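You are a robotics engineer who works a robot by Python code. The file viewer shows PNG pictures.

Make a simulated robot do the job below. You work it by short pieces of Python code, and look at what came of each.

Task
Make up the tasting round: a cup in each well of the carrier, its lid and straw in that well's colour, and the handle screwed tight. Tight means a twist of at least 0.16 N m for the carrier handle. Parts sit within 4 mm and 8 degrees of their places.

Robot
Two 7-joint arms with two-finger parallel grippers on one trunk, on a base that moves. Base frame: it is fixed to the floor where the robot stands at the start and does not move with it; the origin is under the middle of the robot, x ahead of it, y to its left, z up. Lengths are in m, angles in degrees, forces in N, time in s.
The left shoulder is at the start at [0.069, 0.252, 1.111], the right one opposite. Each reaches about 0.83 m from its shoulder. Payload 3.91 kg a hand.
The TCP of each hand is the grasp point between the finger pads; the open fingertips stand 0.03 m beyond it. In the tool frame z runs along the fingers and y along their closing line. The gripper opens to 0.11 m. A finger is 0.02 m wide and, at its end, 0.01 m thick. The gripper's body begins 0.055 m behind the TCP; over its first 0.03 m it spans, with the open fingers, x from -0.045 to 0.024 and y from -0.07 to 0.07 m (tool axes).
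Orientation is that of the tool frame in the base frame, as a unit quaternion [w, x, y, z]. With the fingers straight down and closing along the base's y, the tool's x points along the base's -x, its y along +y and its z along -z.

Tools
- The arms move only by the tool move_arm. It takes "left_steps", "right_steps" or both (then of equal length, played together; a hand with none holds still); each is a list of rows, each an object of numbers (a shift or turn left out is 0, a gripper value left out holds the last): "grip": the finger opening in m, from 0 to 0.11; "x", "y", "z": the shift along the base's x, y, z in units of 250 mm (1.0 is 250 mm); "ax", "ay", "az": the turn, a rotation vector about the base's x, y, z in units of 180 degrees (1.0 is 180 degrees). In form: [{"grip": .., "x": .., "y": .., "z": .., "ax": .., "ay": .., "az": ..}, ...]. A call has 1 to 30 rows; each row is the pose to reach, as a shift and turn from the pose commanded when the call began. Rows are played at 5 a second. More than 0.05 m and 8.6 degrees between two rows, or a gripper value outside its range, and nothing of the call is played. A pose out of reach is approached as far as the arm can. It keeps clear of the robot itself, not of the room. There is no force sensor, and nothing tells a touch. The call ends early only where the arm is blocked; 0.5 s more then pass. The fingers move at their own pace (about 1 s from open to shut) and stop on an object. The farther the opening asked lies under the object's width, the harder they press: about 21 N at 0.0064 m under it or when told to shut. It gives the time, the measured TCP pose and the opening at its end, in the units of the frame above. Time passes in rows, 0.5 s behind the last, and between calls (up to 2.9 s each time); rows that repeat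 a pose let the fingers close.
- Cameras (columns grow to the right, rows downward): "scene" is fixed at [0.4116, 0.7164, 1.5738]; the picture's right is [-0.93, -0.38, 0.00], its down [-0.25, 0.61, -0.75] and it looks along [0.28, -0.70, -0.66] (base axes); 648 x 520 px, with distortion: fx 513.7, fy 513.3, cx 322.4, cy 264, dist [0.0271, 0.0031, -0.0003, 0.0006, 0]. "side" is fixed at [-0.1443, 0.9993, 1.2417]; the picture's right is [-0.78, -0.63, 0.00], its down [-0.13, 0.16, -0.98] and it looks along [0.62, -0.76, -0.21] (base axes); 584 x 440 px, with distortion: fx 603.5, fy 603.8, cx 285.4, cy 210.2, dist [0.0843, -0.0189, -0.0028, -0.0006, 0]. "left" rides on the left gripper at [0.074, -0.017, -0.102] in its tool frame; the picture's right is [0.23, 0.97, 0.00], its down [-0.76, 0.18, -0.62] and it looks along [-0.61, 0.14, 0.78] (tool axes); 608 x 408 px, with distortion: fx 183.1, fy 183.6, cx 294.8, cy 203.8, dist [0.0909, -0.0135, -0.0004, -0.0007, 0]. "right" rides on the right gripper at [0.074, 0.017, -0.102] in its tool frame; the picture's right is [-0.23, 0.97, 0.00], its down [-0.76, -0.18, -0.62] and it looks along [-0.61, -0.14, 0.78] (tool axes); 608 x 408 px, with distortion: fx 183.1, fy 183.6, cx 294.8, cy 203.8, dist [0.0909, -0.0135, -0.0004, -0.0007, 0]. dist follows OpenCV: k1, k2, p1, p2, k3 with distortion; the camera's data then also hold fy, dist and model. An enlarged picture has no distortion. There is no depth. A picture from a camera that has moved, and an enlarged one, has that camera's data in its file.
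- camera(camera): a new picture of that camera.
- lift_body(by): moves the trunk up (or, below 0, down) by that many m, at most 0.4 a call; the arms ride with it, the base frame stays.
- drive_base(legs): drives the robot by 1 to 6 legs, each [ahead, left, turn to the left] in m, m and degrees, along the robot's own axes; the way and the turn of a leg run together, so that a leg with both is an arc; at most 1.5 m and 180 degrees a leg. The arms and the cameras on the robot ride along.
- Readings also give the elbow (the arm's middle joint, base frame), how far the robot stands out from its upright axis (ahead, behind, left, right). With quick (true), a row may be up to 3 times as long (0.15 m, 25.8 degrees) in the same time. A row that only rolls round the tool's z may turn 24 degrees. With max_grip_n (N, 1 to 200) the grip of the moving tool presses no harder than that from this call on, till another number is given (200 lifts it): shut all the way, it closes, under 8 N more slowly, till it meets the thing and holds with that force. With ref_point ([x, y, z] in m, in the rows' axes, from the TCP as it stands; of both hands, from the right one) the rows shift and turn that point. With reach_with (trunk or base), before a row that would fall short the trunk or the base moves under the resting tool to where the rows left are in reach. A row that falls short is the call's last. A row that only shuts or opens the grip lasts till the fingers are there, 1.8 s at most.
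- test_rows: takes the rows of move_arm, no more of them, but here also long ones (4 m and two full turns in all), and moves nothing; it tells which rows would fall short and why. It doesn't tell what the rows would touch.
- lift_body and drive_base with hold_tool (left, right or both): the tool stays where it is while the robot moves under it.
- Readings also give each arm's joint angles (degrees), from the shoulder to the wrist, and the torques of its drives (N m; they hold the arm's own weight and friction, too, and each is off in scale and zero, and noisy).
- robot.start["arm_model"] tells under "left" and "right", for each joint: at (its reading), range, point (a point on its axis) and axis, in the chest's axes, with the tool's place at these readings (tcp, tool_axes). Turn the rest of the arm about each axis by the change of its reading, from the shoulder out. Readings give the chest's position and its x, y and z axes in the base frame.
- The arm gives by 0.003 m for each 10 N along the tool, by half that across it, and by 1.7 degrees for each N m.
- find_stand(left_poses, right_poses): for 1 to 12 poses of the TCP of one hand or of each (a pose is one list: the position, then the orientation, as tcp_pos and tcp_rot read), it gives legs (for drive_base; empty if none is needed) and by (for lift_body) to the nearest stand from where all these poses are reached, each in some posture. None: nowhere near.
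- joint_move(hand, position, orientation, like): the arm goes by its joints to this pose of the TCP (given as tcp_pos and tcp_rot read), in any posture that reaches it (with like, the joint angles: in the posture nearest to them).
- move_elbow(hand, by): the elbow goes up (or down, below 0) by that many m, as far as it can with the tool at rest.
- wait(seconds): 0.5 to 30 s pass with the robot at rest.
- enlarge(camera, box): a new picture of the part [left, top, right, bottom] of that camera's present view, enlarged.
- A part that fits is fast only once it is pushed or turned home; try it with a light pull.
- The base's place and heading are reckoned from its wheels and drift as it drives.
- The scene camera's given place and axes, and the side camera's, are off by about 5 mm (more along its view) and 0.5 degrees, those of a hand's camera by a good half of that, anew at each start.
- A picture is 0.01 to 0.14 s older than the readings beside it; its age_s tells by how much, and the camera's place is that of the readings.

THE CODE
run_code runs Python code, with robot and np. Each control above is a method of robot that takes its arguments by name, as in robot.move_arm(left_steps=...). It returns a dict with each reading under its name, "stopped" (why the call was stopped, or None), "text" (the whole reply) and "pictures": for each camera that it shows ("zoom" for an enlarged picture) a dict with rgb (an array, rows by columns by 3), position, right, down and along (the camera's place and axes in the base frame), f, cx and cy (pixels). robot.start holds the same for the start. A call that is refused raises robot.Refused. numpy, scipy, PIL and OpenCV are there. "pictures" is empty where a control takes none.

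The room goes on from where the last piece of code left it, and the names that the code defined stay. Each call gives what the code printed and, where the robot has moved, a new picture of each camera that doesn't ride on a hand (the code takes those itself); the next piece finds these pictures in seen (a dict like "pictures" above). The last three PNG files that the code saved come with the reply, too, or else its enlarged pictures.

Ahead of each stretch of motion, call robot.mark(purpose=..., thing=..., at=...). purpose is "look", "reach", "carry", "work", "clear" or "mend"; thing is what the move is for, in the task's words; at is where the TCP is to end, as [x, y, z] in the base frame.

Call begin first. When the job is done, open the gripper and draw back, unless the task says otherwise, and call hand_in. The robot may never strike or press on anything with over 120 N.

Request:
begin()

```text
The code runs in /workdir/runs/start0.
clock: 0.0
left_tcp_pos: [0.3935, 0.1815, 1.2038]
left_tcp_rot: [0.0, -0.001, 1.0, 0.0]
left_width: 0.1101
left_joint angles: [146.8, 39.2, -72.8, 105.6, 123.1, -115.2, 77.5]
left_joint torques: [15.61, -0.64, 6.61, -2.35, 0.27, 0.15, 0.07]
left_elbow: [0.3071, 0.4415, 1.247]
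right_tcp_pos: [0.3778, -0.2088, 1.1086]
right_tcp_rot: [0.0, 0.001, 1.0, 0.001]
right_width: 0.1099
right_joint angles: [126.2, 46.4, -61.5, 121.8, 113.9, -115.2, 82.1]
right_joint torques: [14.92, -1.37, 6.45, -2.87, -0.07, 0.03, 0.14]
right_elbow: [0.3135, -0.4746, 1.1576]
trunk travel left (down, up): [-0.375, 0.139]
robot x, y, heading: [-0.0074, 0.0001, -0.2]
stands out: [0.438, 0.3, 0.512, 0.55]
chest position: [0.0495, -0.0001, 1.1205]
chest axes: [[0.8749, 0.0, -0.4843], [0.0, 1.0, 0.0], [0.4843, 0.0, 0.8749]]
at 0 s; pictures: scene, side
```

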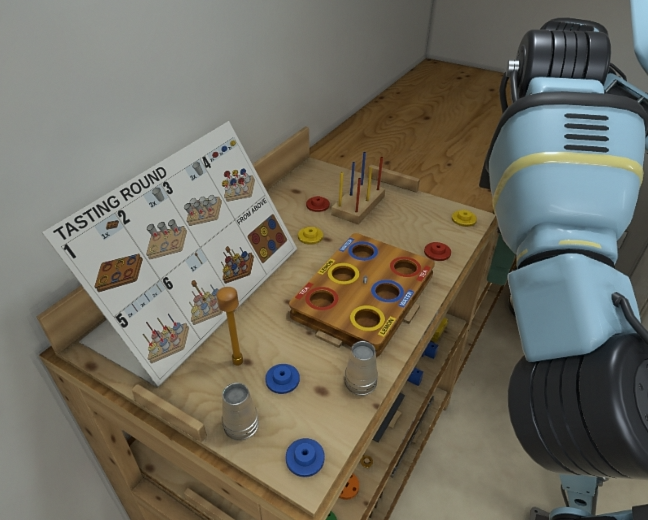

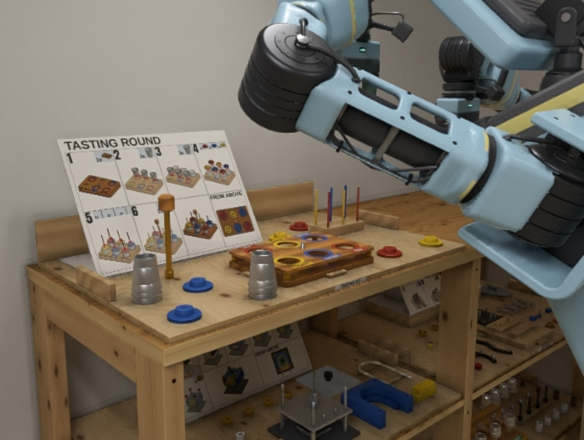

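```python
from PIL import Image
import json
print(robot.start.keys())
print(robot.start['arm_model'])
print({k:(v if k!='rgb' else v.shape) for k,v in robot.start['pictures']['scene'].items()})
def sv(p,name):
    Image.fromarray(p['rgb']).save(name)
r=robot.enlarge(camera='scene',box=[40,115,305,390]); sv(r['pictures']['zoom'],'a.png')
print({k:(v if k!='rgb' else v.shape) for k,v in r['pictures']['zoom'].items()})
r=robot.enlarge(camera='side',box=[50,125,270,280]); sv(r['pictures']['zoom'],'b.png')
r=robot.enlarge(camera='scene',box=[270,140,490,370]); sv(r['pictures']['zoom'],'c.png')
```

```text
dict_keys(['stopped', 'text', 'clock', 'left_tcp_pos', 'left_tcp_rot', 'left_width', 'left_joint angles', 'left_joint torques', 'left_elbow', 'right_tcp_pos', 'right_tcp_rot', 'right_width', 'right_joint angles', 'right_joint torques', 'right_elbow', 'trunk travel left (down, up)', 'robot x, y, heading', 'stands out', 'chest position', 'chest axes', 'pictures', 'arm_model'])
{'left': {'at': [146.76, 39.19, -72.81, 105.61, 123.09, -115.17, 77.5], 'range': [[-66.0, 170.0], [-23.0, 147.0], [-147.0, 147.0], [2.0, 144.0], [-164.0, 164.0], [-115.0, 115.0], [-172.0, 172.0]], 'point': [[0.02, 0.182, 0.0], [0.02, 0.252, 0.0], [0.0624, 0.3151, 0.0647], [0.1639, 0.4401, 0.2357], [0.1736, 0.3656, 0.3058], [0.1665, 0.1811, 0.4036], [0.1932, 0.181, 0.3555]], 'axis': [[0.0, -1.0, 0.0], [-0.8364, 0.0, 0.5482], [-0.4249, -0.6319, -0.6482], [0.9014, -0.229, -0.3675], [0.0336, 0.8831, -0.4679], [-0.8539, -0.2179, -0.4727], [-0.4844, 0.0004, 0.8749]], 'slides': [False, False, False, False, False, False, False], 'tcp': [0.2586, 0.181, 0.2374], 'tool_axes': [[-0.8749, -0.0015, -0.4844], [-0.0011, 1.0, -0.0011], [0.4844, -0.0004, -0.8749]]}, 'right': {'at': [126.23, 46.41, -61.46, 121.8, 113.88,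 -115.17, 82.1], 'range': [[-66.0, 170.0], [-23.0, 147.0], [-147.0, 147.0], [2.0, 144.0], [-164.0, 164.0], [-115.0, 115.0], [-172.0, 172.0]], 'point': [[0.02, -0.182, 0.0], [0.02, -0.252, 0.0], [0.0755, -0.3243, 0.0407], [0.212, -0.4749, 0.1585], [0.2203, -0.3957, 0.2234], [0.2001, -0.2084, 0.3137], [0.2267, -0.2084, 0.2656]], 'axis': [[0.0, -1.0, 0.0], [0.5911, 0.0, -0.8066], [0.5561, -0.7243, 0.4075], [-0.7984, -0.3294, 0.5041], [-0.0968, 0.8965, 0.4324], [0.8666, -0.1378, 0.4795], [0.4841, 0.0, -0.875]], 'slides': [False, False, False, False, False, False, False], 'tcp': [0.2921, -0.2084, 0.1475], 'tool_axes': [[-0.875, 0.0003, -0.4841], [0.0002, 1.0, 0.0001], [0.4841, 0.0, -0.875]]}}
{'position': array([0.4116, 0.7164, 1.5738]), 'right': array([-0.9258, -0.378 ,  0.    ]), 'down': array([-0.2485,  0.6085, -0.7536]), 'along': array([ 0.2849, -0.6977, -0.6573]), 'f': 513.7, 'cx': 322.4, 'cy': 264.0, 'fy': 513.3, 'dist': array([ 0.0271,  0.0031, -0.0003,  0.0006,  0.    ]), 'model': 'radial', 'age_s': 0.129, 'rgb': (520, 648, 3)}
{'position': array([0.4116, 0.7164, 1.5738]), 'right': array([-0.9258, -0.378 ,  0.    ]), 'down': array([-0.2485,  0.6085, -0.7536]), 'along': array([ 0.2849, -0.6977, -0.6573]), 'f': 972.1, 'cx': 605.6, 'cy': 281.3, 'age_s': 0.129, 'rgb': (520, 648, 3)}
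at 0 s; pictures: a.png, b.png, c.png
```

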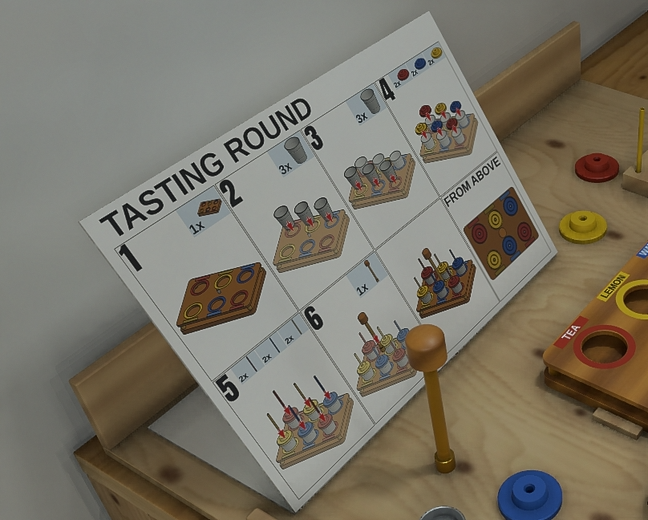

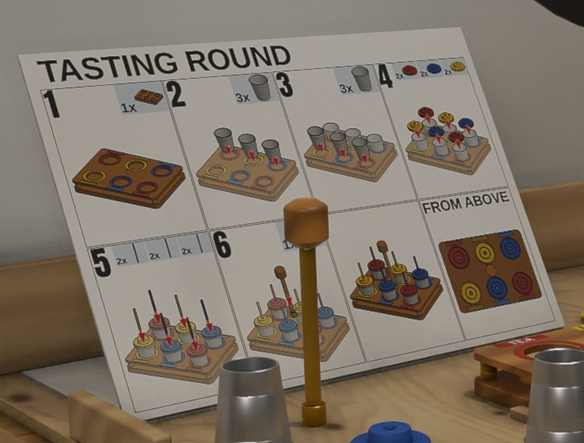

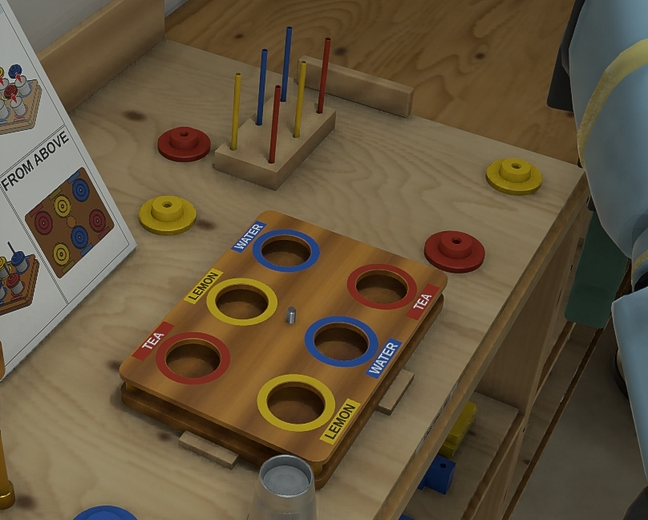

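```python
r=robot.enlarge(camera='scene',box=[200,325,400,490]); sv(r['pictures']['zoom'],'a.png')
r=robot.enlarge(camera='side',box=[115,230,225,330]); sv(r['pictures']['zoom'],'b.png')
r=robot.enlarge(camera='side',box=[215,215,325,315]); sv(r['pictures']['zoom'],'c.png')
```

```text
at 0 s; pictures: a.png, b.png, c.png
```

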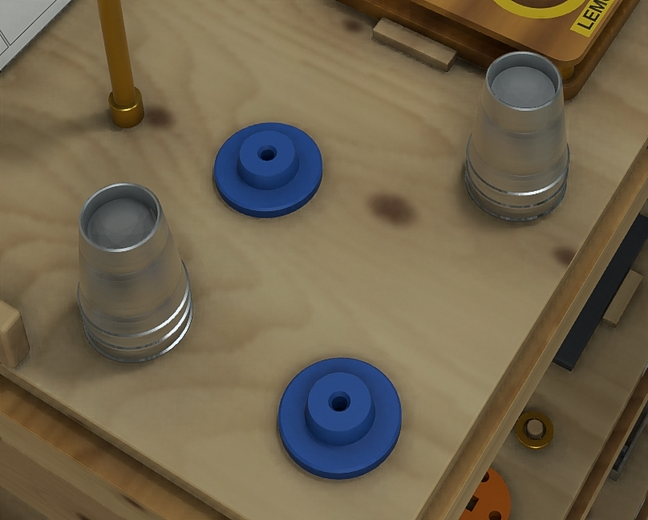

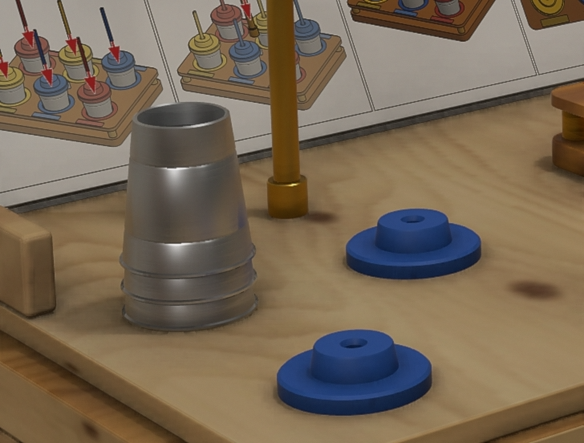

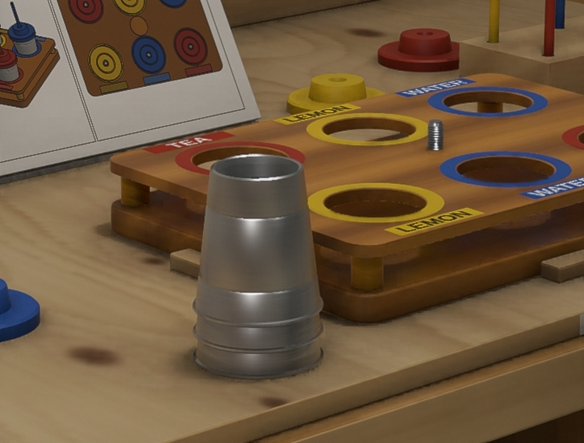

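```python
r=robot.camera(camera='left'); L0=r['pictures']['left']; sv(L0,'a.png')
r=robot.camera(camera='right'); R0=r['pictures']['right']; sv(R0,'b.png')
r=robot.enlarge(camera='side',box=[280,170,460,300]); sv(r['pictures']['zoom'],'c.png')
print({k:(v if k!='rgb' else v.shape) for k,v in L0.items()})
print({k:(v if k!='rgb' else v.shape) for k,v in R0.items()})
```

```text
{'position': array([0.3189, 0.1633, 1.3044]), 'right': array([-0.2289,  0.9734, -0.0018]), 'down': array([0.7622, 0.1804, 0.6218]), 'along': array([ 0.6056,  0.141 , -0.7832]), 'f': 183.1, 'cx': 294.8, 'cy': 203.8, 'fy': 183.6, 'dist': array([ 0.0909, -0.0135, -0.0004, -0.0007,  0.    ]), 'model': 'radial', 'age_s': 0.133, 'rgb': (408, 608, 3)}
{'position': array([ 0.3042, -0.1917,  1.2098]), 'right': array([ 2.274e-01,  9.738e-01, -1.000e-04]), 'down': array([ 0.762 , -0.1778,  0.6228]), 'along': array([ 0.6064, -0.1417, -0.7825]), 'f': 183.1, 'cx': 294.8, 'cy': 203.8, 'fy': 183.6, 'dist': array([ 0.0909, -0.0135, -0.0004, -0.0007,  0.    ]), 'model': 'radial', 'age_s': 0.116, 'rgb': (408, 608, 3)}
at 0 s; pictures: a.png, b.png, c.png
```

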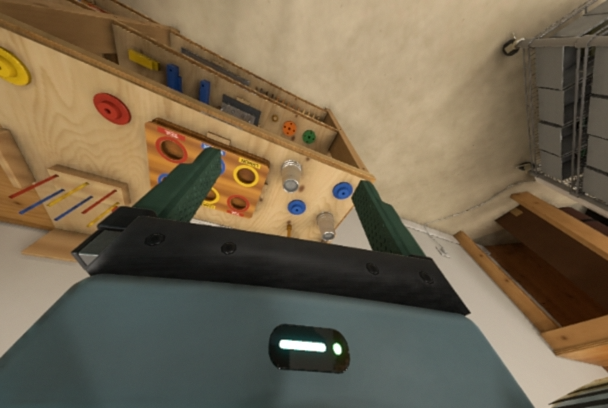

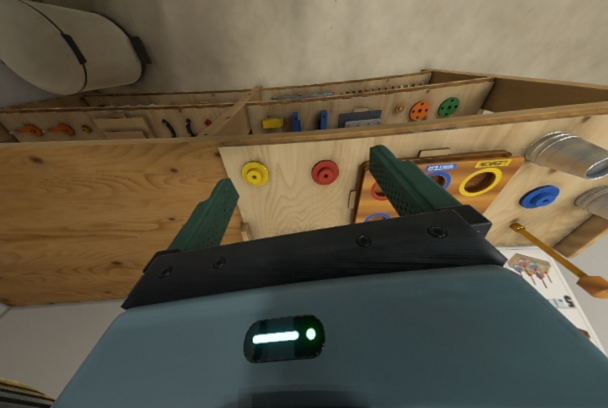

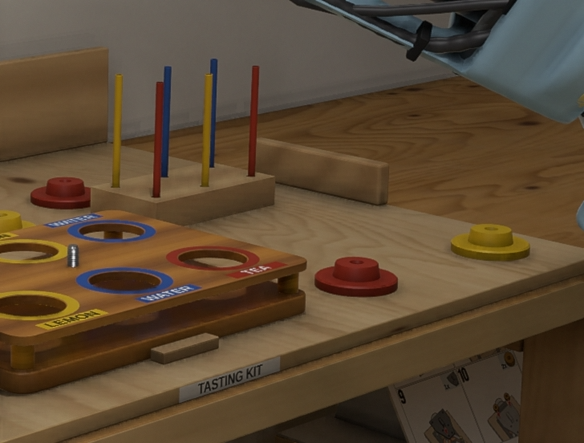

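```python
import cv2, pickle
from scipy.spatial.transform import Rotation as Rot
from scipy.optimize import least_squares
from PIL import ImageDraw
def camR(p): return np.array([p['right'],p['down'],p['along']],float)
def Kd(p):
    K=np.array([[p['f'],0,p['cx']],[0,p.get('fy',p['f']),p['cy']],[0,0,1.]])
    d=np.array(p.get('dist',np.zeros(5)),float) if p.get('dist',None) is not None else np.zeros(5)
    return K,d
def proj(p,X):
    X=np.atleast_2d(np.array(X,float)); K,d=Kd(p)
    Xc=(X-np.array(p['position']))@camR(p).T
    x=Xc[:,0]/Xc[:,2]; y=Xc[:,1]/Xc[:,2]; r2=x*x+y*y
    k=1+d[0]*r2+d[1]*r2**2+d[4]*r2**3
    xd=x*k+2*d[2]*x*y+d[3]*(r2+2*x*x); yd=y*k+d[2]*(r2+2*y*y)+2*d[3]*x*y
    return np.c_[K[0,0]*xd+K[0,2],K[1,1]*yd+K[1,2]]
def ray(p,uv):
    K,d=Kd(p)
    uv=np.array(uv,float).reshape(-1,1,2)
    n=cv2.undistortPointsIter(uv,K,d,None,None,(cv2.TERM_CRITERIA_COUNT|cv2.TERM_CRITERIA_EPS,100,1e-10)).reshape(-1,2)
    v=np.c_[n,np.ones(len(n))]@camR(p)
    return v/np.linalg.norm(v,axis=1)[:,None]
def onz(p,uv,z):
    v=ray(p,uv); o=np.array(p['position'])
    return o+v*((z-o[2])/v[:,2])[:,None]
def tri(obs):
    A=np.zeros((3,3));b=np.zeros(3)
    for p,uv in obs:
        v=ray(p,uv)[0];M=np.eye(3)-np.outer(v,v);A+=M;b+=M@np.array(p['position'])
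    X=np.linalg.solve(A,b)
    res=[np.linalg.norm(np.cross(X-np.array(p['position']),ray(p,uv)[0])) for p,uv in obs]
    return X,np.round(res,4)
def zoom(cam,box):
    return robot.enlarge(camera=cam,box=[int(b) for b in box])['pictures']['zoom']
np.set_printoptions(precision=4,suppress=True,linewidth=150)
S0=robot.start['pictures']['scene']; D0=robot.start['pictures']['side']
Z={}
Z['s_car']=zoom('scene',[280,222,440,352])
Z['d_car']=zoom('side',[222,200,382,320])
Z['r_car']=zoom('right',[340,110,540,245])
for k,n in zip(['s_car','d_car','r_car'],'abc'): sv(Z[k],n+'.png'); print(k,Z[k]['rgb'].shape,Z[k]['f'])
```

```text
s_car (520, 648, 3) 2052.7
d_car (443, 584, 3) 2206.3
r_car (410, 608, 3) 569.1
at 0 s; pictures: a.png, b.png, c.png
```

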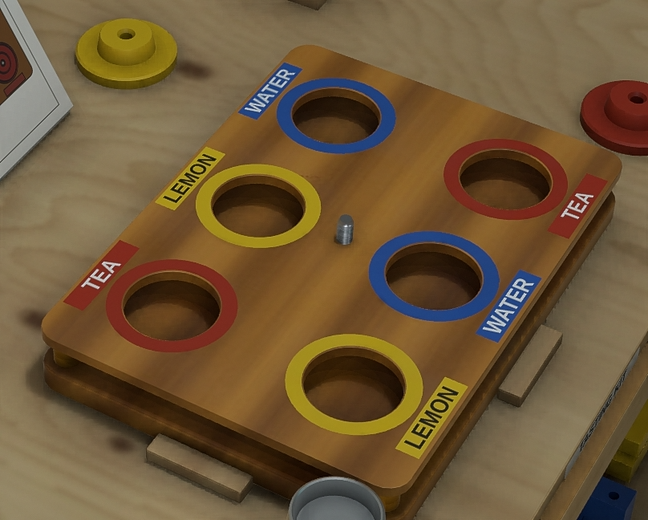

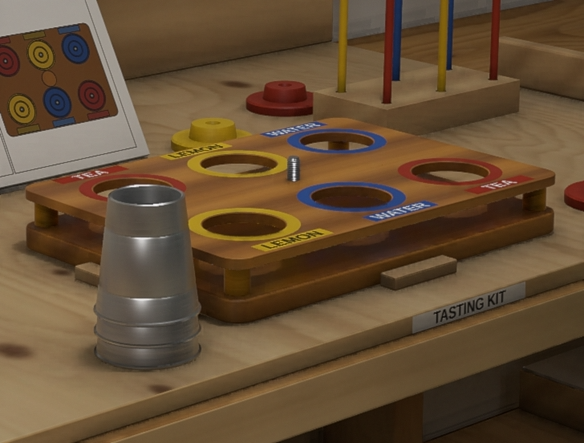

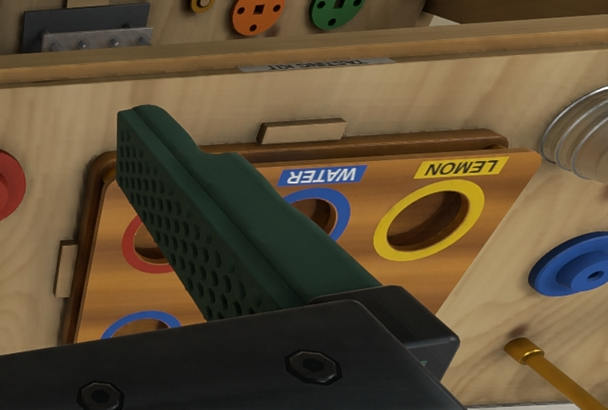

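```python
Z['l_car']=zoom('left',[135,110,285,225])
Z['l_cup']=zoom('left',[262,148,372,248])
Z['l_str']=zoom('left',[0,140,150,250])
for k,n in zip(['l_car','l_cup','l_str'],'abc'): sv(Z[k],n+'.png'); print(k,Z[k]['rgb'].shape,Z[k]['f'])
for nm,a,b in [('tea_far',(171,305),(132,187)),('lem_far',(258,205),(237,163)),('wat_far',(336,116),(337,141)),('lem_near',(354,384),(244,224)),('wat_near',(434,276),(351,196)),('tea_near',(505,179),(450,171)),('studtop',(346,217),(293,158))]:
    print(nm,*tri([(Z['s_car'],a),(Z['d_car'],b)]))
```

```text
l_car (410, 608, 3) 666.4
l_cup (410, 608, 3) 758.2
l_str (410, 608, 3) 720.4
tea_far [0.6694 0.0898 0.8978] [0.0004 0.0004]
lem_far [0.6564 0.0098 0.8977] [0.0008 0.0008]
wat_far [ 0.6431 -0.0714  0.8967] [0.0002 0.0002]
lem_near [0.575  0.1046 0.8972] [0.0006 0.0006]
wat_near [0.5618 0.0247 0.8975] [0.0005 0.0005]
tea_near [ 0.5491 -0.0563  0.8969] [0.0002 0.0002]
studtop [0.6101 0.0149 0.9098] [0.0011 0.0011]
at 0 s; pictures: a.png, b.png, c.png
```

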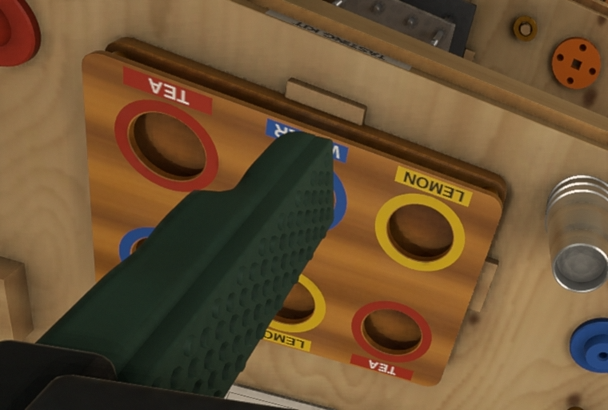

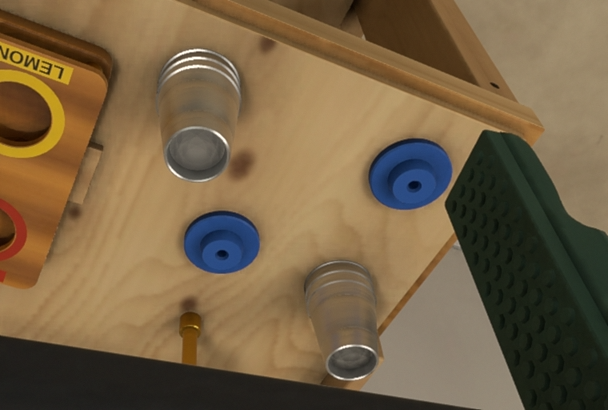

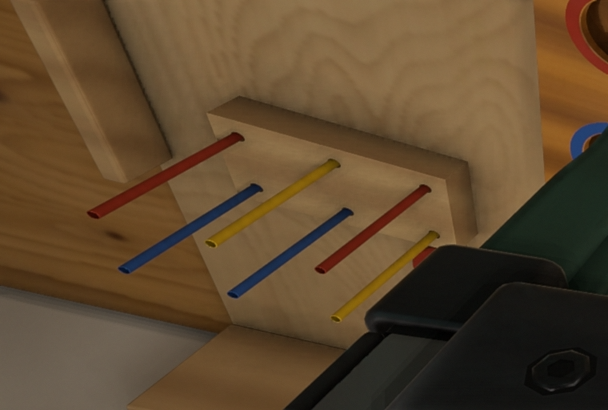

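```python
Z['s_str']=zoom('scene',[290,143,410,247])
Z['d_str']=zoom('side',[280,175,380,250])
Z['r_lid']=zoom('right',[230,140,350,205])
for k,n in zip(['s_str','d_str','r_lid'],'abc'): sv(Z[k],n+'.png'); print(k,Z[k]['rgb'].shape,Z[k]['f'])
```

```text
s_str (520, 648, 3) 2568.7
d_str (443, 584, 3) 3530.8
r_lid (410, 608, 3) 936.3
at 0 s; pictures: a.png, b.png, c.png
```

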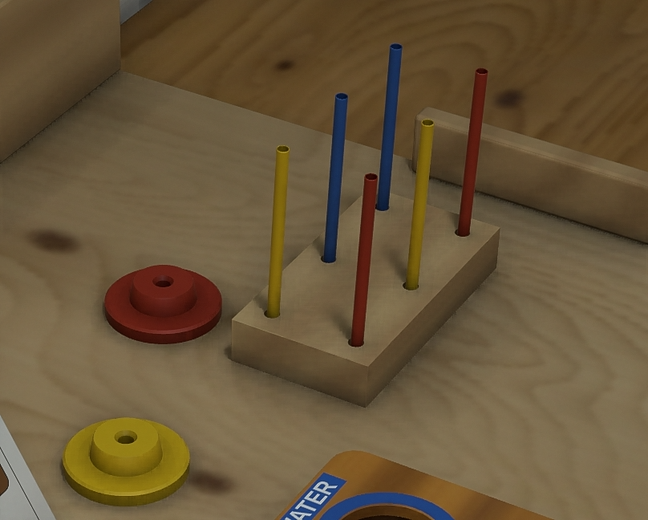

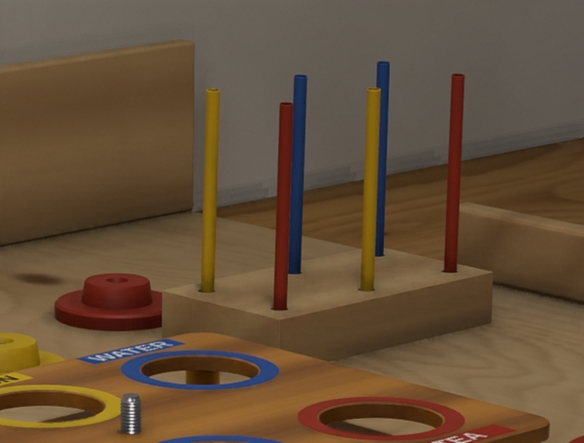

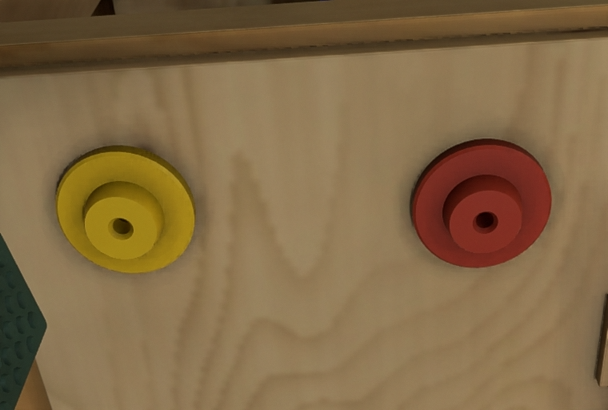

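```python
Z['s_lid']=zoom('scene',[395,190,503,277])
Z['d_lid']=zoom('side',[360,210,457,283])
Z['l_lid']=zoom('left',[0,35,150,135])
for k,n in zip(['s_lid','d_lid','l_lid'],'abc'): sv(Z[k],n+'.png'); print(k,Z[k]['rgb'].shape,Z[k]['f'])
```

```text
s_lid (520, 648, 3) 3069.5
d_lid (443, 584, 3) 3667.6
l_lid (410, 608, 3) 801.3
at 0 s; pictures: a.png, b.png, c.png
```

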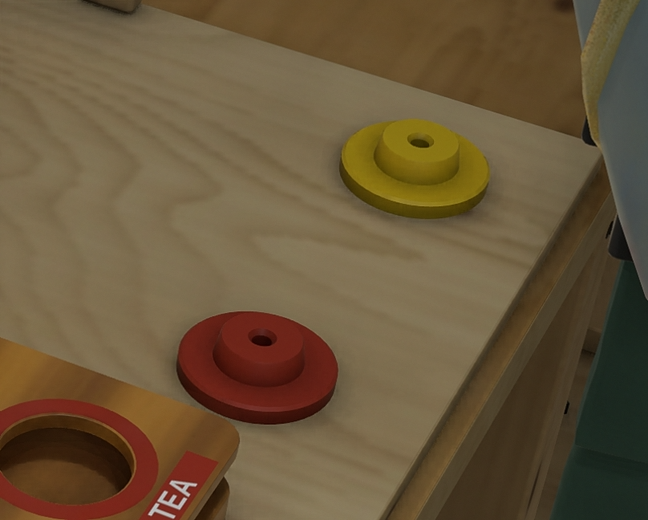

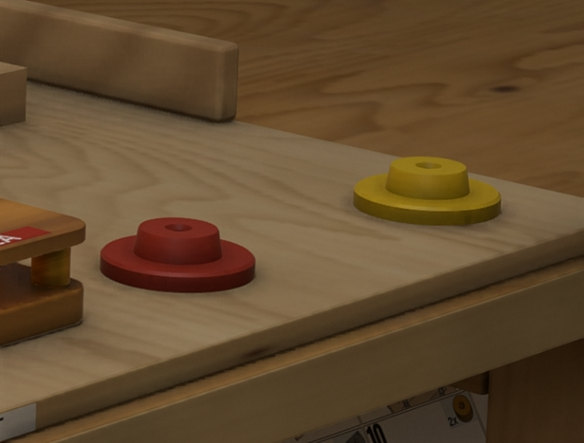

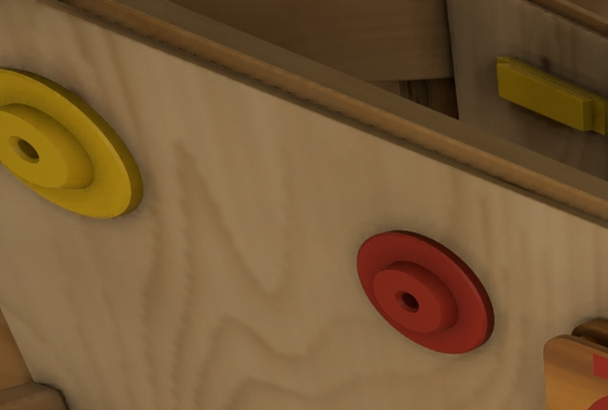

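```python
Z['s_han']=zoom('scene',[195,280,315,400])
Z['d_han']=zoom('side',[110,188,240,288])
Z['r_cup']=zoom('right',[490,115,608,305])
for k,n in zip(['s_han','d_han','r_cup'],'abc'): sv(Z[k],n+'.png'); print(k,Z[k]['rgb'].shape,Z[k]['f'])
```

```text
s_han (520, 648, 3) 2226.3
d_han (443, 584, 3) 2675.0
r_cup (410, 608, 3) 430.4
at 0 s; pictures: a.png, b.png, c.png
```

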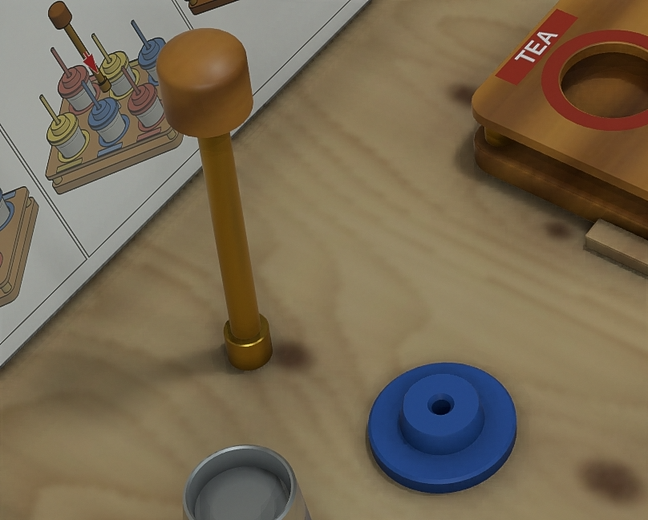

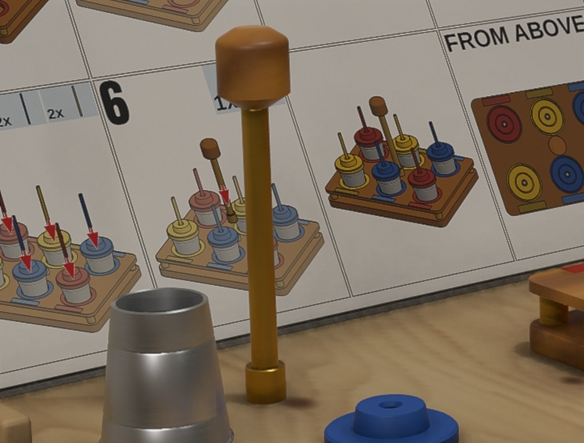

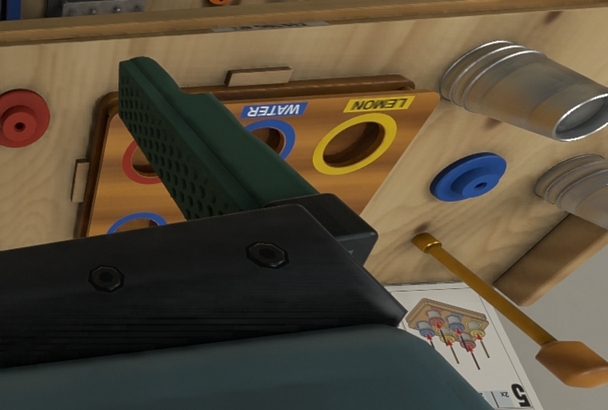

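```python
Z['s_cup']=zoom('scene',[200,325,400,490])
Z['d_cupA']=zoom('side',[115,230,225,330])
Z['d_cupB']=zoom('side',[215,215,325,315])
OBS={
 'tea_far':[('s_car',(171.5,305.5)),('l_car',(391,331))],
 'lem_far':[('s_car',(258,205.5)),('d_car',(237,163))],
 'wat_far':[('s_car',(336,116)),('d_car',(337,141)),('d_str',(200,369))],
 'lem_near':[('s_car',(354,384)),('d_car',(244.5,224)),('l_car',(420,231)),('r_car',(429,220))],
 'wat_near':[('s_car',(434,276)),('d_car',(351,196))],
 'tea_near':[('s_car',(505.5,179)),('d_car',(450,171)),('l_car',(167,145))],
 'lid_y_near':[('s_lid',(420.5,140)),('d_lid',(428.5,165)),('r_lid',(121,228)),('l_lid',(25,149))],
 'lid_r_near':[('s_lid',(262.5,337)),('d_lid',(179,227)),('r_lid',(485,222)),('l_lid',(407,301))],
 'lid_r_far':[('s_str',(163.5,281)),('d_str',(117,280))],
 'lid_y_far':[('s_str',(126,437)),('d_cupB',(338,79))],
 'lid_b_in':[('s_han',(441,404)),('d_han',(392,404)),('l_cup',(221,254)),('r_cup',(481,185)),('d_cupA',(413,218))],
 'lid_b_out':[('s_cup',(339.5,401)),('d_cupA',(353,342)),('l_cup',(414,185))],
 'cupA':[('s_cup',(121.5,217)),('d_cupA',(181,114)),('l_cup',(352,362))],
 'cupB':[('s_cup',(523.5,81)),('d_cupB',(256.5,167)),('l_cup',(196.5,153.5))],
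 'st_y1':[('s_str',(283,149)),('d_str',(213,90)),('l_str',(336,319))],
 'st_b1':[('s_str',(342,96.5)),('d_str',(301,76)),('l_str',(233,295))],
 'st_b2':[('s_str',(396,47)),('d_str',(384,63)),('l_str',(124,271))],
 'st_r1':[('s_str',(371,176.5)),('d_str',(286.5,104)),('l_str',(321,271))],
 'st_y2':[('s_str',(428,123)),('d_str',(374.5,89)),('l_str',(211,245))],
 'st_r2':[('s_str',(482,71.5)),('d_str',(458,75)),('l_str',(93,215))],
 'sb_y1':[('s_str',(272,314)),('d_str',(207,291))],
 'sb_r1':[('s_str',(356,343)),('d_str',(280,308)),('l_str',(425,188))],
 'sb_y2':[('s_str',(411,286)),('d_str',(367,289)),('l_str',(334,163))],
 'sb_r2':[('s_str',(463,233)),('d_str',(450,271)),('l_str',(236,137))],
 'sb_b1':[('s_str',(329,259)),('l_str',(347,212))],
 'sb_b2':[('s_str',(382,207)),('l_str',(256,187))],
 'studtop':[('s_car',(346,218)),('d_str',(131,396))],
}
def adj(p,x):
    q=dict(p); R=Rot.from_rotvec(x[3:6]).as_matrix()
    q['position']=np.array(p['position'])+x[:3]
    for k in('right','down','along'): q[k]=R@np.array(p[k])
    return q
cams='sdlr'
names=list(OBS)
X0=np.array([tri([(Z[k],uv) for k,uv in OBS[n]])[0] for n in names])
sig={'s':(0.004,0.4),'d':(0.004,0.4),'l':(0.002,0.25),'r':(0.002,0.25)}
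def resid(x):
    c={k:x[6*i:6*i+6] for i,k in enumerate(cams)}; X=x[24:].reshape(-1,3); out=[]
    for k in cams: out+=list(c[k][:3]/sig[k][0])+list(c[k][3:]/np.radians(sig[k][1]))
    for n,P in zip(names,X):
        for k,uv in OBS[n]:
            out+=list((proj(adj(Z[k],c[k[0]]),P)[0]-uv)/1.0)
    return np.array(out)
sol=least_squares(resid,np.r_[np.zeros(24),X0.ravel()],loss='soft_l1')
CORR={k:sol.x[6*i:6*i+6] for i,k in enumerate(cams)}
for k in cams: print(k,CORR[k][:3],np.degrees(CORR[k][3:]))
PT=dict(zip(names,sol.x[24:].reshape(-1,3)))
for n in names: print(n,PT[n],[np.round(proj(adj(Z[k],CORR[k[0]]),PT[n])[0]-uv,1).tolist() for k,uv in OBS[n]])
```

```text
s [0.0025 0.     0.0006] [-0.2048  0.0795 -0.1851]
d [-0.0018 -0.003  -0.0009] [-0.1867  0.0155  0.0125]
l [-0.0003  0.0012  0.0006] [ 0.2086 -0.0405  0.0294]
r [ 0.0002 -0.0005 -0.0005] [-0.0158 -0.003  -0.0824]
tea_far [0.6695 0.0834 0.8971] [[0.0, 0.1], [-0.1, 0.1]]
lem_far [0.6557 0.005  0.8992] [[-0.5, 0.3], [0.7, -0.3]]
wat_far [ 0.6422 -0.076   0.899 ] [[0.4, -0.3], [-0.3, -0.4], [-0.1, 0.4]]
lem_near [0.5743 0.0997 0.8982] [[0.6, 0.2], [-0.1, 0.1], [0.2, 1.0], [-0.2, 0.2]]
wat_near [0.5612 0.0198 0.8989] [[-0.0, 0.0], [0.1, -0.0]]
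tea_near [ 0.548  -0.0614  0.8986] [[0.3, -0.1], [0.4, 0.4], [0.1, 1.3]]
lid_y_near [ 0.4727 -0.3173  0.8806] [[0.2, 0.4], [-0.1, 0.1], [0.0, 0.2], [-0.2, 0.2]]
lid_r_near [ 0.5036 -0.1742  0.88  ] [[-0.2, -0.3], [-0.3, -0.0], [0.0, -0.3], [-0.1, -0.4]]
lid_r_far [ 0.812  -0.2429  0.8801] [[-0.3, 0.2], [0.3, -0.2]]
lid_y_far [ 0.7802 -0.1223  0.8799] [[0.1, -0.1], [-0.2, 0.1]]
lid_b_in [0.6713 0.2537 0.8787] [[0.3, -0.4], [-0.8, -0.1], [0.0, -0.1], [0.1, 0.1], [0.3, 0.4]]
lid_b_out [0.5804 0.3681 0.8789] [[-0.0, 0.3], [0.0, -0.2], [-0.3, -0.0]]
cupA [0.6942 0.3546 0.9432] [[-0.7, -0.2], [0.4, -0.0], [0.5, -0.6]]
cupB [0.5486 0.2093 0.9432] [[0.0, -0.2], [-0.1, 0.1], [0.1, -0.1]]
st_y1 [ 0.7469 -0.2257  0.9774] [[-0.2, 0.3], [0.2, -0.1], [-0.2, 0.2]]
st_b1 [ 0.7379 -0.2792  0.9775] [[-0.0, 0.3], [0.0, -0.0], [-0.2, 0.2]]
st_b2 [ 0.7298 -0.3332  0.9774] [[-0.0, -0.0], [-0.3, -0.1], [-0.1, -0.5]]
st_r1 [ 0.703  -0.2183  0.9774] [[-0.2, 0.8], [-0.3, -0.4], [-0.6, -0.3]]
st_y2 [ 0.694  -0.2716  0.9776] [[-0.1, 0.0], [-0.6, -0.2], [-0.2, -1.0]]
st_r2 [ 0.6851 -0.3257  0.9777] [[-0.1, 0.1], [0.4, -0.0], [0.1, 0.2]]
sb_y1 [ 0.7504 -0.2277  0.8868] [[0.2, -0.1], [-0.2, 0.1]]
sb_r1 [ 0.706  -0.2205  0.887 ] [[0.5, -0.6], [-0.1, 0.5], [0.3, 0.4]]
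sb_y2 [ 0.697  -0.2742  0.8872] [[0.3, -0.2], [-0.1, 0.3], [0.1, 0.3]]
sb_r2 [ 0.6884 -0.3287  0.8872] [[-0.1, -1.1], [0.4, 0.1], [1.0, -0.2]]
sb_b1 [ 0.7414 -0.282   0.8868] [[-0.0, -0.3], [0.3, -0.3]]
sb_b2 [ 0.7329 -0.3369  0.8859] [[0.0, 0.2], [-0.1, 0.2]]
studtop [0.6091 0.0107 0.9117] [[-0.5, 0.4], [0.4, -0.2]]
at 0 s; pictures: 026_zoom.png, 027_zoom.png, 028_zoom.png
```

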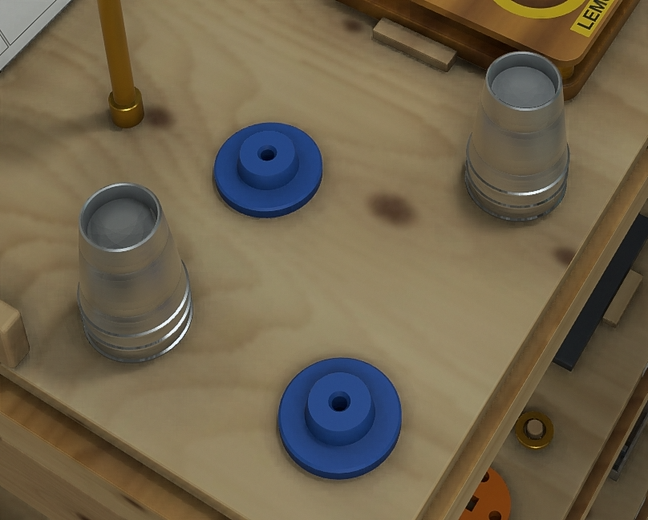

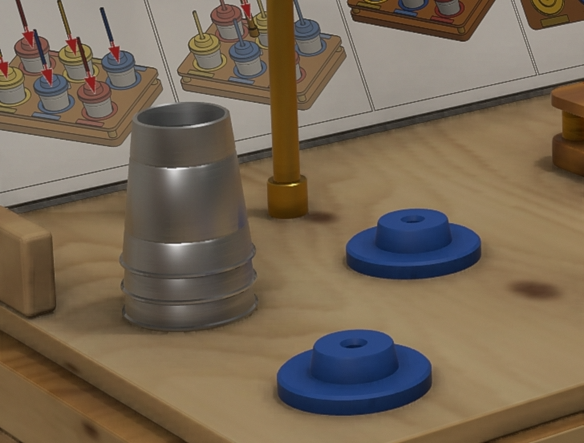

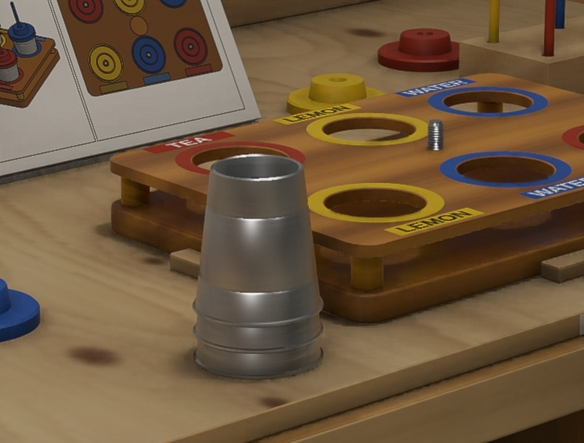

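```python
def C(k): 
    return adj(Z[k],CORR[k[0]])
def prof(p,uv,xy):
    v=ray(p,uv)[0];o=np.array(p['position'])
    t=np.dot(np.array(xy[:2])-o[:2],v[:2])/np.dot(v[:2],v[:2]); P=o+t*v
    s=np.cross(v[:2]/np.linalg.norm(v[:2]),P[:2]-np.array(xy[:2]))
    return np.round([s,P[2]],4)
p=C('d_cupA')
for uv in [(132,116),(230,113),(129,158),(237,153),(124,236),(250,228),(120,258),(256,250),(121,287),(257,279),(121,311),(258,304)]:
    print('cupA',uv,prof(p,uv,PT['cupA']))
p=C('d_cupB')
for uv in [(209,167),(305,167),(205,208),(310,208),(198,283),(318,283),(193,305),(323,305),(193,333),(324,333),(192,356),(324,356)]:
    print('cupB',uv,prof(p,uv,PT['cupB']))
p=C('d_cupA')
for uv in [(315,344),(392,341),(311,370),(396,367),(277,377),(431,372),(278,392),(431,387)]:
    print('lid',uv,prof(p,uv,PT['lid_b_out']))
# handle
hb,_=tri([(C('s_han'),(248,350)),(C('d_han'),(266,396))]); print('hb',hb,_)
ht,_=tri([(C('s_han'),(203,58)),(C('d_han'),(252,30))]); print('ht',ht,_)
p=C('d_han')
for uv in [(246,396),(287,396),(245,368),(286,368),(252,360),(278,360),(242,112),(269,112),(217,95),(290,93),(216,42),(288,40),(230,29),(275,28)]:
    print('han',uv,prof(p,uv,hb))
p=C('s_car')
for uv in [(285.5,382),(423,386),(302,385),(406,385)]:
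    print('well',uv,np.linalg.norm(onz(p,uv,0.8985)[0]-PT['lem_near']))
p=C('d_str')
for uv in [(121,400),(141,400),(121,430),(141,430),(131,394)]:
    print('stud',uv,prof(p,uv,PT['studtop']))
for uv in [(206,92),(219.5,92)]:
    print('straw',uv,prof(p,uv,PT['st_y1']))
```

```text
cupA (132, 116) [0.0191 0.9437]
cupA (230, 113) [-0.0189  0.9425]
cupA (129, 158) [0.0211 0.9265]
cupA (237, 153) [-0.0209  0.9257]
cupA (124, 236) [0.0246 0.8944]
cupA (250, 228) [-0.0248  0.894 ]
cupA (120, 258) [0.0265 0.8853]
cupA (256, 250) [-0.0268  0.8845]
cupA (121, 287) [0.0267 0.8731]
cupA (257, 279) [-0.0267  0.8722]
cupA (121, 311) [0.0272 0.863 ]
cupA (258, 304) [-0.0267  0.8615]
cupB (209, 167) [0.0193 0.9435]
cupB (305, 167) [-0.0197  0.9432]
cupB (205, 208) [0.0211 0.9263]
cupB (310, 208) [-0.0217  0.9259]
cupB (198, 283) [0.0243 0.8944]
cupB (318, 283) [-0.0249  0.8939]
cupB (193, 305) [0.0264 0.885 ]
cupB (323, 305) [-0.0269  0.8844]
cupB (193, 333) [0.0265 0.8729]
cupB (324, 333) [-0.0273  0.8723]
cupB (192, 356) [0.027 0.863]
cupB (324, 356) [-0.0273  0.8624]
lid (315, 344) [0.014  0.8791]
lid (392, 341) [-0.0143  0.8784]
lid (311, 370) [0.0158 0.869 ]
lid (396, 367) [-0.0155  0.8681]
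lid (277, 377) [0.0283 0.8673]
lid (431, 372) [-0.0284  0.8655]
lid (278, 392) [0.0282 0.8613]
lid (431, 387) [-0.0283  0.8595]
hb [0.7605 0.248  0.8622] [0. 0.]
ht [0.7556 0.2522 1.031 ] [0.0002 0.0002]
han (246, 396) [0.0088 0.8628]
han (287, 396) [-0.0093  0.8617]
han (245, 368) [0.0087 0.8759]
han (286, 368) [-0.0093  0.8749]
han (252, 360) [0.0055 0.8795]
han (278, 360) [-0.0059  0.8788]
han (242, 112) [0.0056 0.9934]
han (269, 112) [-0.0061  0.9929]
han (217, 95) [0.0161 1.0015]
han (290, 93) [-0.0155  1.0011]
han (216, 42) [0.0155 1.0251]
han (288, 40) [-0.0154  1.0249]
han (230, 29) [0.0093 1.0306]
han (275, 28) [-0.01    1.0304]
well (285.5, 382) 0.031017329272526133
well (423, 386) 0.030522434803532797
well (302, 385) 0.023696944693225398
well (406, 385) 0.022941340939972892
stud (121, 400) [0.0038 0.9101]
stud (141, 400) [-0.0034  0.9102]
stud (121, 430) [0.0038 0.8988]
stud (141, 430) [-0.0035  0.8989]
stud (131, 394) [0.0002 0.9124]
straw (206, 92) [0.0032 0.9764]
straw (219.5, 92) [-0.0027  0.9765]
at 0 s; pictures: none, as the robot has not moved
```

```python
Sc=adj(S0,CORR['s']); Dc=adj(D0,CORR['d']); Lc=adj(L0,CORR['l']); Rc=adj(R0,CORR['r'])
print('table edge',onz(Sc,[(495,213),(435,310),(315,515),(310,157),(52,352)],0.86))
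for nm,a,b in [('sheet TL',(43,233),(56,138)),('sheet TR',(229,121),(222,129)),('sheet BL',(158,386),(98,276)),('sheet BR',(297,249),(262,242))]:
    print(nm,*tri([(Sc,a),(Dc,b)]))
print('floor seen by right cam',onz(Rc,[(150,0),(300,0),(450,0),(600,0)],0.0))
print('floor seen by left cam',onz(Lc,[(150,0),(300,0),(450,0),(600,0)],0.0))
print('base thing',onz(Sc,[(580,490),(540,512)],0.1),onz(Sc,[(580,490),(540,512)],0.3))
sv(zoom('scene',[480,400,648,520]),'a.png')
sv(zoom('side',[384,140,584,440]),'b.png')
qd=[0,0,1,0]
print(robot.find_stand(left_poses=[[0.694,0.355,0.93]+qd,[0.7556,0.252,1.04]+qd,[0.609,0.011,1.08]+qd,[0.5486,0.209,0.93]+qd,[0.642,-0.076,0.97]+qd],
   right_poses=[[0.812,-0.243,0.895]+qd,[0.4727,-0.317,0.895]+qd,[0.6695,0.083,0.95]+qd,[0.6695,0.083,1.08]+qd,[0.73,-0.333,1.02]+qd]))
```

```text
table edge [[ 0.4092 -0.3763  0.86  ]
 [ 0.4702 -0.0044  0.86  ]
 [ 0.5362  0.4364  0.86  ]
 [ 0.9243 -0.4573  0.86  ]
 [ 1.0728  0.3509  0.86  ]]
sheet TL [0.9947 0.3278 1.1292] [0.0008 0.0008]
sheet TR [ 0.9301 -0.0781  1.1308] [0.0018 0.0018]
sheet BL [0.8501 0.3486 0.8726] [0.0001 0.0001]
sheet BR [ 0.7882 -0.0637  0.8676] [0.0012 0.0012]
floor seen by right cam [[ 0.0297 -0.7579  0.    ]
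 [ 0.1606 -0.1353  0.    ]
 [ 0.3214  0.4793  0.    ]
 [ 0.4827  1.0683  0.    ]]
floor seen by left cam [[ 0.3252 -0.5108  0.    ]
 [ 0.1519  0.1528  0.    ]
 [ 0.0112  0.8246  0.    ]
 [-0.1172  1.4731  0.    ]]
base thing [[-0.0132 -0.2182  0.1   ]
 [ 0.088  -0.1089  0.1   ]] [[ 0.0447 -0.0914  0.3   ]
 [ 0.1322  0.0031  0.3   ]]
{'stopped': None, 'text': 'legs: [[0.15, 0.0, 0.0]]\nby: 0.0', 'legs': [[0.15, 0.0, 0.0]], 'by': 0.0, 'pictures': {}}
at 0 s; pictures: scene, side, a.png, b.png
```

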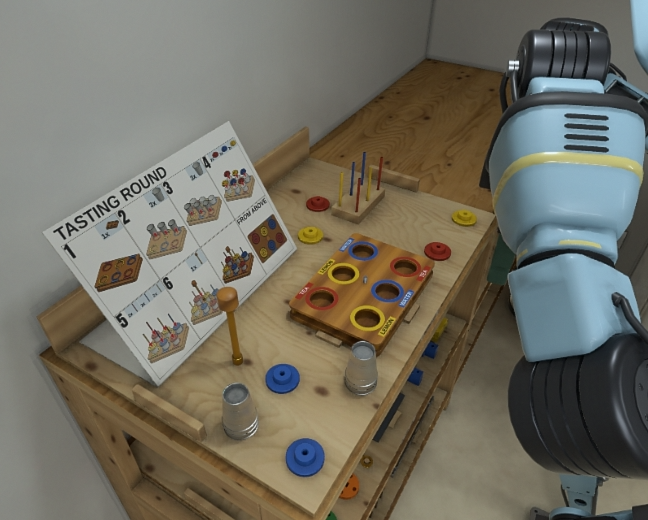

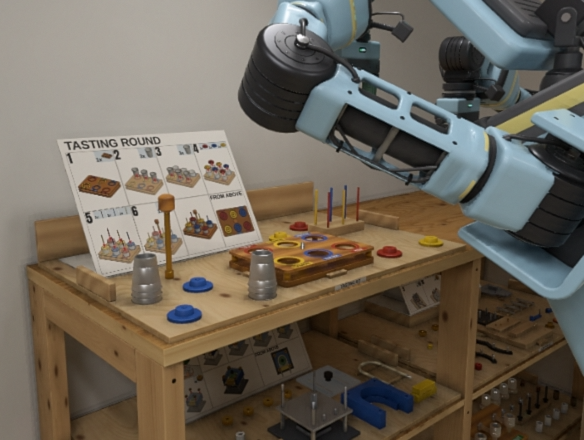

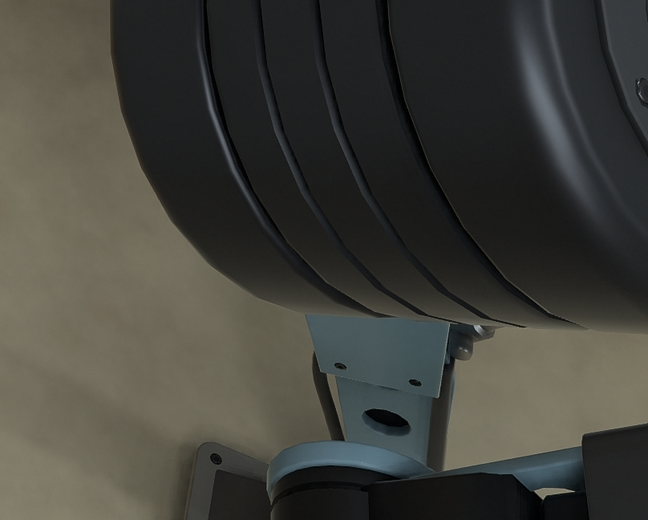

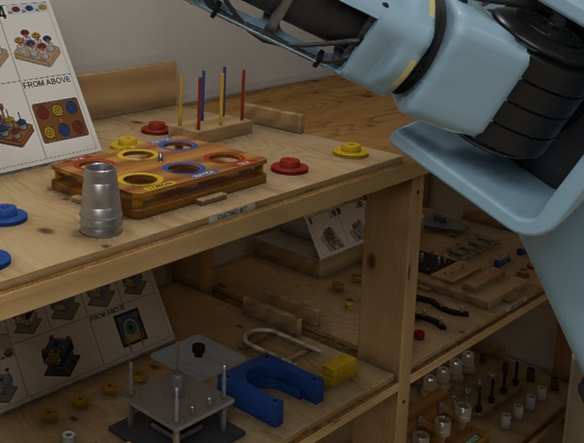

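```python
AM=robot.start['arm_model']
def q2R(q): return Rot.from_quat([q[1],q[2],q[3],q[0]]).as_matrix()
def R2q(R):
    q=Rot.from_matrix(R).as_quat(); return [q[3],q[0],q[1],q[2]]
CH0=np.array(robot.start['chest position']); CR0=np.array(robot.start['chest axes']).T
def fk(h,q,ch=CH0,cr=CR0):
    m=AM[h]; T=np.eye(4); pts=[]
    for i in range(7):
        a=np.array(m['axis'][i]);a=a/np.linalg.norm(a);p=np.array(m['point'][i])
        R=Rot.from_rotvec(a*np.radians(q[i]-m['at'][i])).as_matrix()
        pts.append(ch+cr@(T[:3,:3]@p+T[:3,3]))
        M=np.eye(4);M[:3,:3]=R;M[:3,3]=p-R@p;T=T@M
    P=ch+cr@(T[:3,:3]@np.array(m['tcp'])+T[:3,3]); R=cr@T[:3,:3]@np.array(m['tool_axes']).T
    return P,R,np.array(pts)
for h in('left','right'):
    P,R,pts=fk(h,robot.start[h+'_joint angles']); print(P,R.round(2).tolist()); print(pts)
def ik(h,P,R,q0,ch=CH0,cr=CR0,w=0.002):
    rg=np.array(AM[h]['range']); q0=np.clip(np.array(q0,float),rg[:,0]+.1,rg[:,1]-.1)
    def f(q):
        p,r,_=fk(h,q,ch,cr)
        return np.r_[(p-P)*1000,np.degrees(Rot.from_matrix(r@R.T).as_rotvec())*3,w*(q-q0)]
    s=least_squares(f,q0,bounds=(rg[:,0],rg[:,1]),max_nfev=60)
    return s.x,np.linalg.norm(s.fun[:6])
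def Rz(a): return Rot.from_euler('z',a,degrees=True).as_matrix()
def Rx(a): return Rot.from_euler('x',a,degrees=True).as_matrix()
def Ry(a): return Rot.from_euler('y',a,degrees=True).as_matrix()
RD=np.diag([-1.,1,-1])
ch=CH0+[0.18,0,0]
for h,L in [('left',[((0.694,0.355,0.94),RD),((0.5486,0.209,0.92),RD),((0.7556,0.252,1.04),RD),((0.609,0.011,1.08),RD),((0.642,-0.076,1.0),RD),((0.58,0.368,0.89),RD),((0.6,0.1,1.1),Rx(-90)@RD)]),
            ('right',[((0.812,-0.243,0.895),RD),((0.4727,-0.317,0.895),RD),((0.6695,0.083,0.95),RD),((0.6695,0.083,1.08),RD),((0.574,0.1,1.08),RD),((0.73,-0.333,1.02),RD),((0.6,0.05,1.1),Rx(90)@RD),((0.6,0.05,1.1),Rx(90)@Rz(90)@RD),((0.6,0.05,1.1),Rx(90)@Rz(-90)@RD)])]:
    for P,R in L:
        q,e=ik(h,np.array(P),R,robot.start[h+'_joint angles'],ch); print(h,P,q.round(0),round(e,2),fk(h,q,ch)[2][3])
```

```text
[0.3906 0.181  1.2033] [[-1.0, -0.0, 0.0], [-0.0, 1.0, -0.0], [-0.0, -0.0, -1.0]]
[[0.067  0.1819 1.1108]
 [0.067  0.2519 1.1108]
 [0.1354 0.315  1.1469]
 [0.3069 0.44   1.2475]
 [0.3493 0.3656 1.3042]
 [0.3905 0.1811 1.3933]
 [0.3905 0.181  1.3383]]
[ 0.3764 -0.2086  1.1077] [[-1.0, -0.0, -0.0], [0.0, 1.0, -0.0], [0.0, -0.0, -1.0]]
[[ 0.067  -0.1821  1.1108]
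 [ 0.067  -0.2521  1.1108]
 [ 0.1353 -0.3244  1.1195]
 [ 0.3118 -0.4749  1.1564]
 [ 0.3506 -0.3957  1.209 ]
 [ 0.3767 -0.2084  1.2977]
 [ 0.3766 -0.2084  1.2427]]
left (0.694, 0.355, 0.94) [118.  60. -86. 100.  90. -94.  39.] 0.0 [0.4378 0.5262 1.1106]
left (0.5486, 0.209, 0.92) [119.  55. -90. 134.  90. -90.  80.] 0.0 [0.4641 0.5059 1.1106]
left (0.7556, 0.252, 1.04) [ 129.   39.  -85.   82.   96. -102.   44.] 0.0 [0.5195 0.4386 1.1611]
left (0.609, 0.011, 1.08) [136.  15. -83.  99. 109. -99.  86.] 0.0 [0.5597 0.3104 1.2131]
left (0.642, -0.076, 1.0) [130.   0. -89.  83. 101. -92.  83.] 0.0 [0.5741 0.2247 1.1732]
left (0.58, 0.368, 0.89) [119.  77. -96. 124.  87. -85.  47.] 0.0 [0.3484 0.5703 1.1079]
left (0.6, 0.1, 1.1) [ 75.  53. -38. 124. 134. -41.  39.] 0.0 [0.4173 0.5069 0.978 ]
right (0.812, -0.243, 0.895) [107.  30. -73.  68.  77. -96.  35.] 0.0 [ 0.5446 -0.395   1.0589]
right (0.4727, -0.317, 0.895) [ 166.   77. -147.  144.   90.  -77.   62.] 13.26 [ 0.3278 -0.5726  1.1602]
right (0.6695, 0.083, 0.95) [117.  -2. -83.  76.  87. -97.  78.] 0.0 [ 0.5784 -0.2098  1.105 ]
right (0.6695, 0.083, 1.08) [ 136.   -4.  -84.   69.  104. -100.   75.] 0.0 [ 0.5622 -0.1998  1.2088]
right (0.574, 0.1, 1.08) [145.  -3. -90.  87. 116. -90.  89.] 0.0 [ 0.5442 -0.2069  1.2567]
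right (0.73, -0.333, 1.02) [ 119.   51.  -73.   89.   90. -107.   38.] 0.0 [ 0.4805 -0.491   1.1201]
right (0.6, 0.05, 1.1) [ 77.  24. -43. 120.  93. -42.  68.] 0.0 [ 0.4953 -0.367   0.919 ]
right (0.6, 0.05, 1.1) [ 83.  29. -51. 120.  97. -34. -23.] 0.0 [ 0.5043 -0.3924  0.9503]
right (0.6, 0.05, 1.1) [ 97.  36. -66. 120. 111. -20. 150.] 0.0 [ 0.5163 -0.424   1.0129]
at 0 s; pictures: none, as the robot has not moved
```

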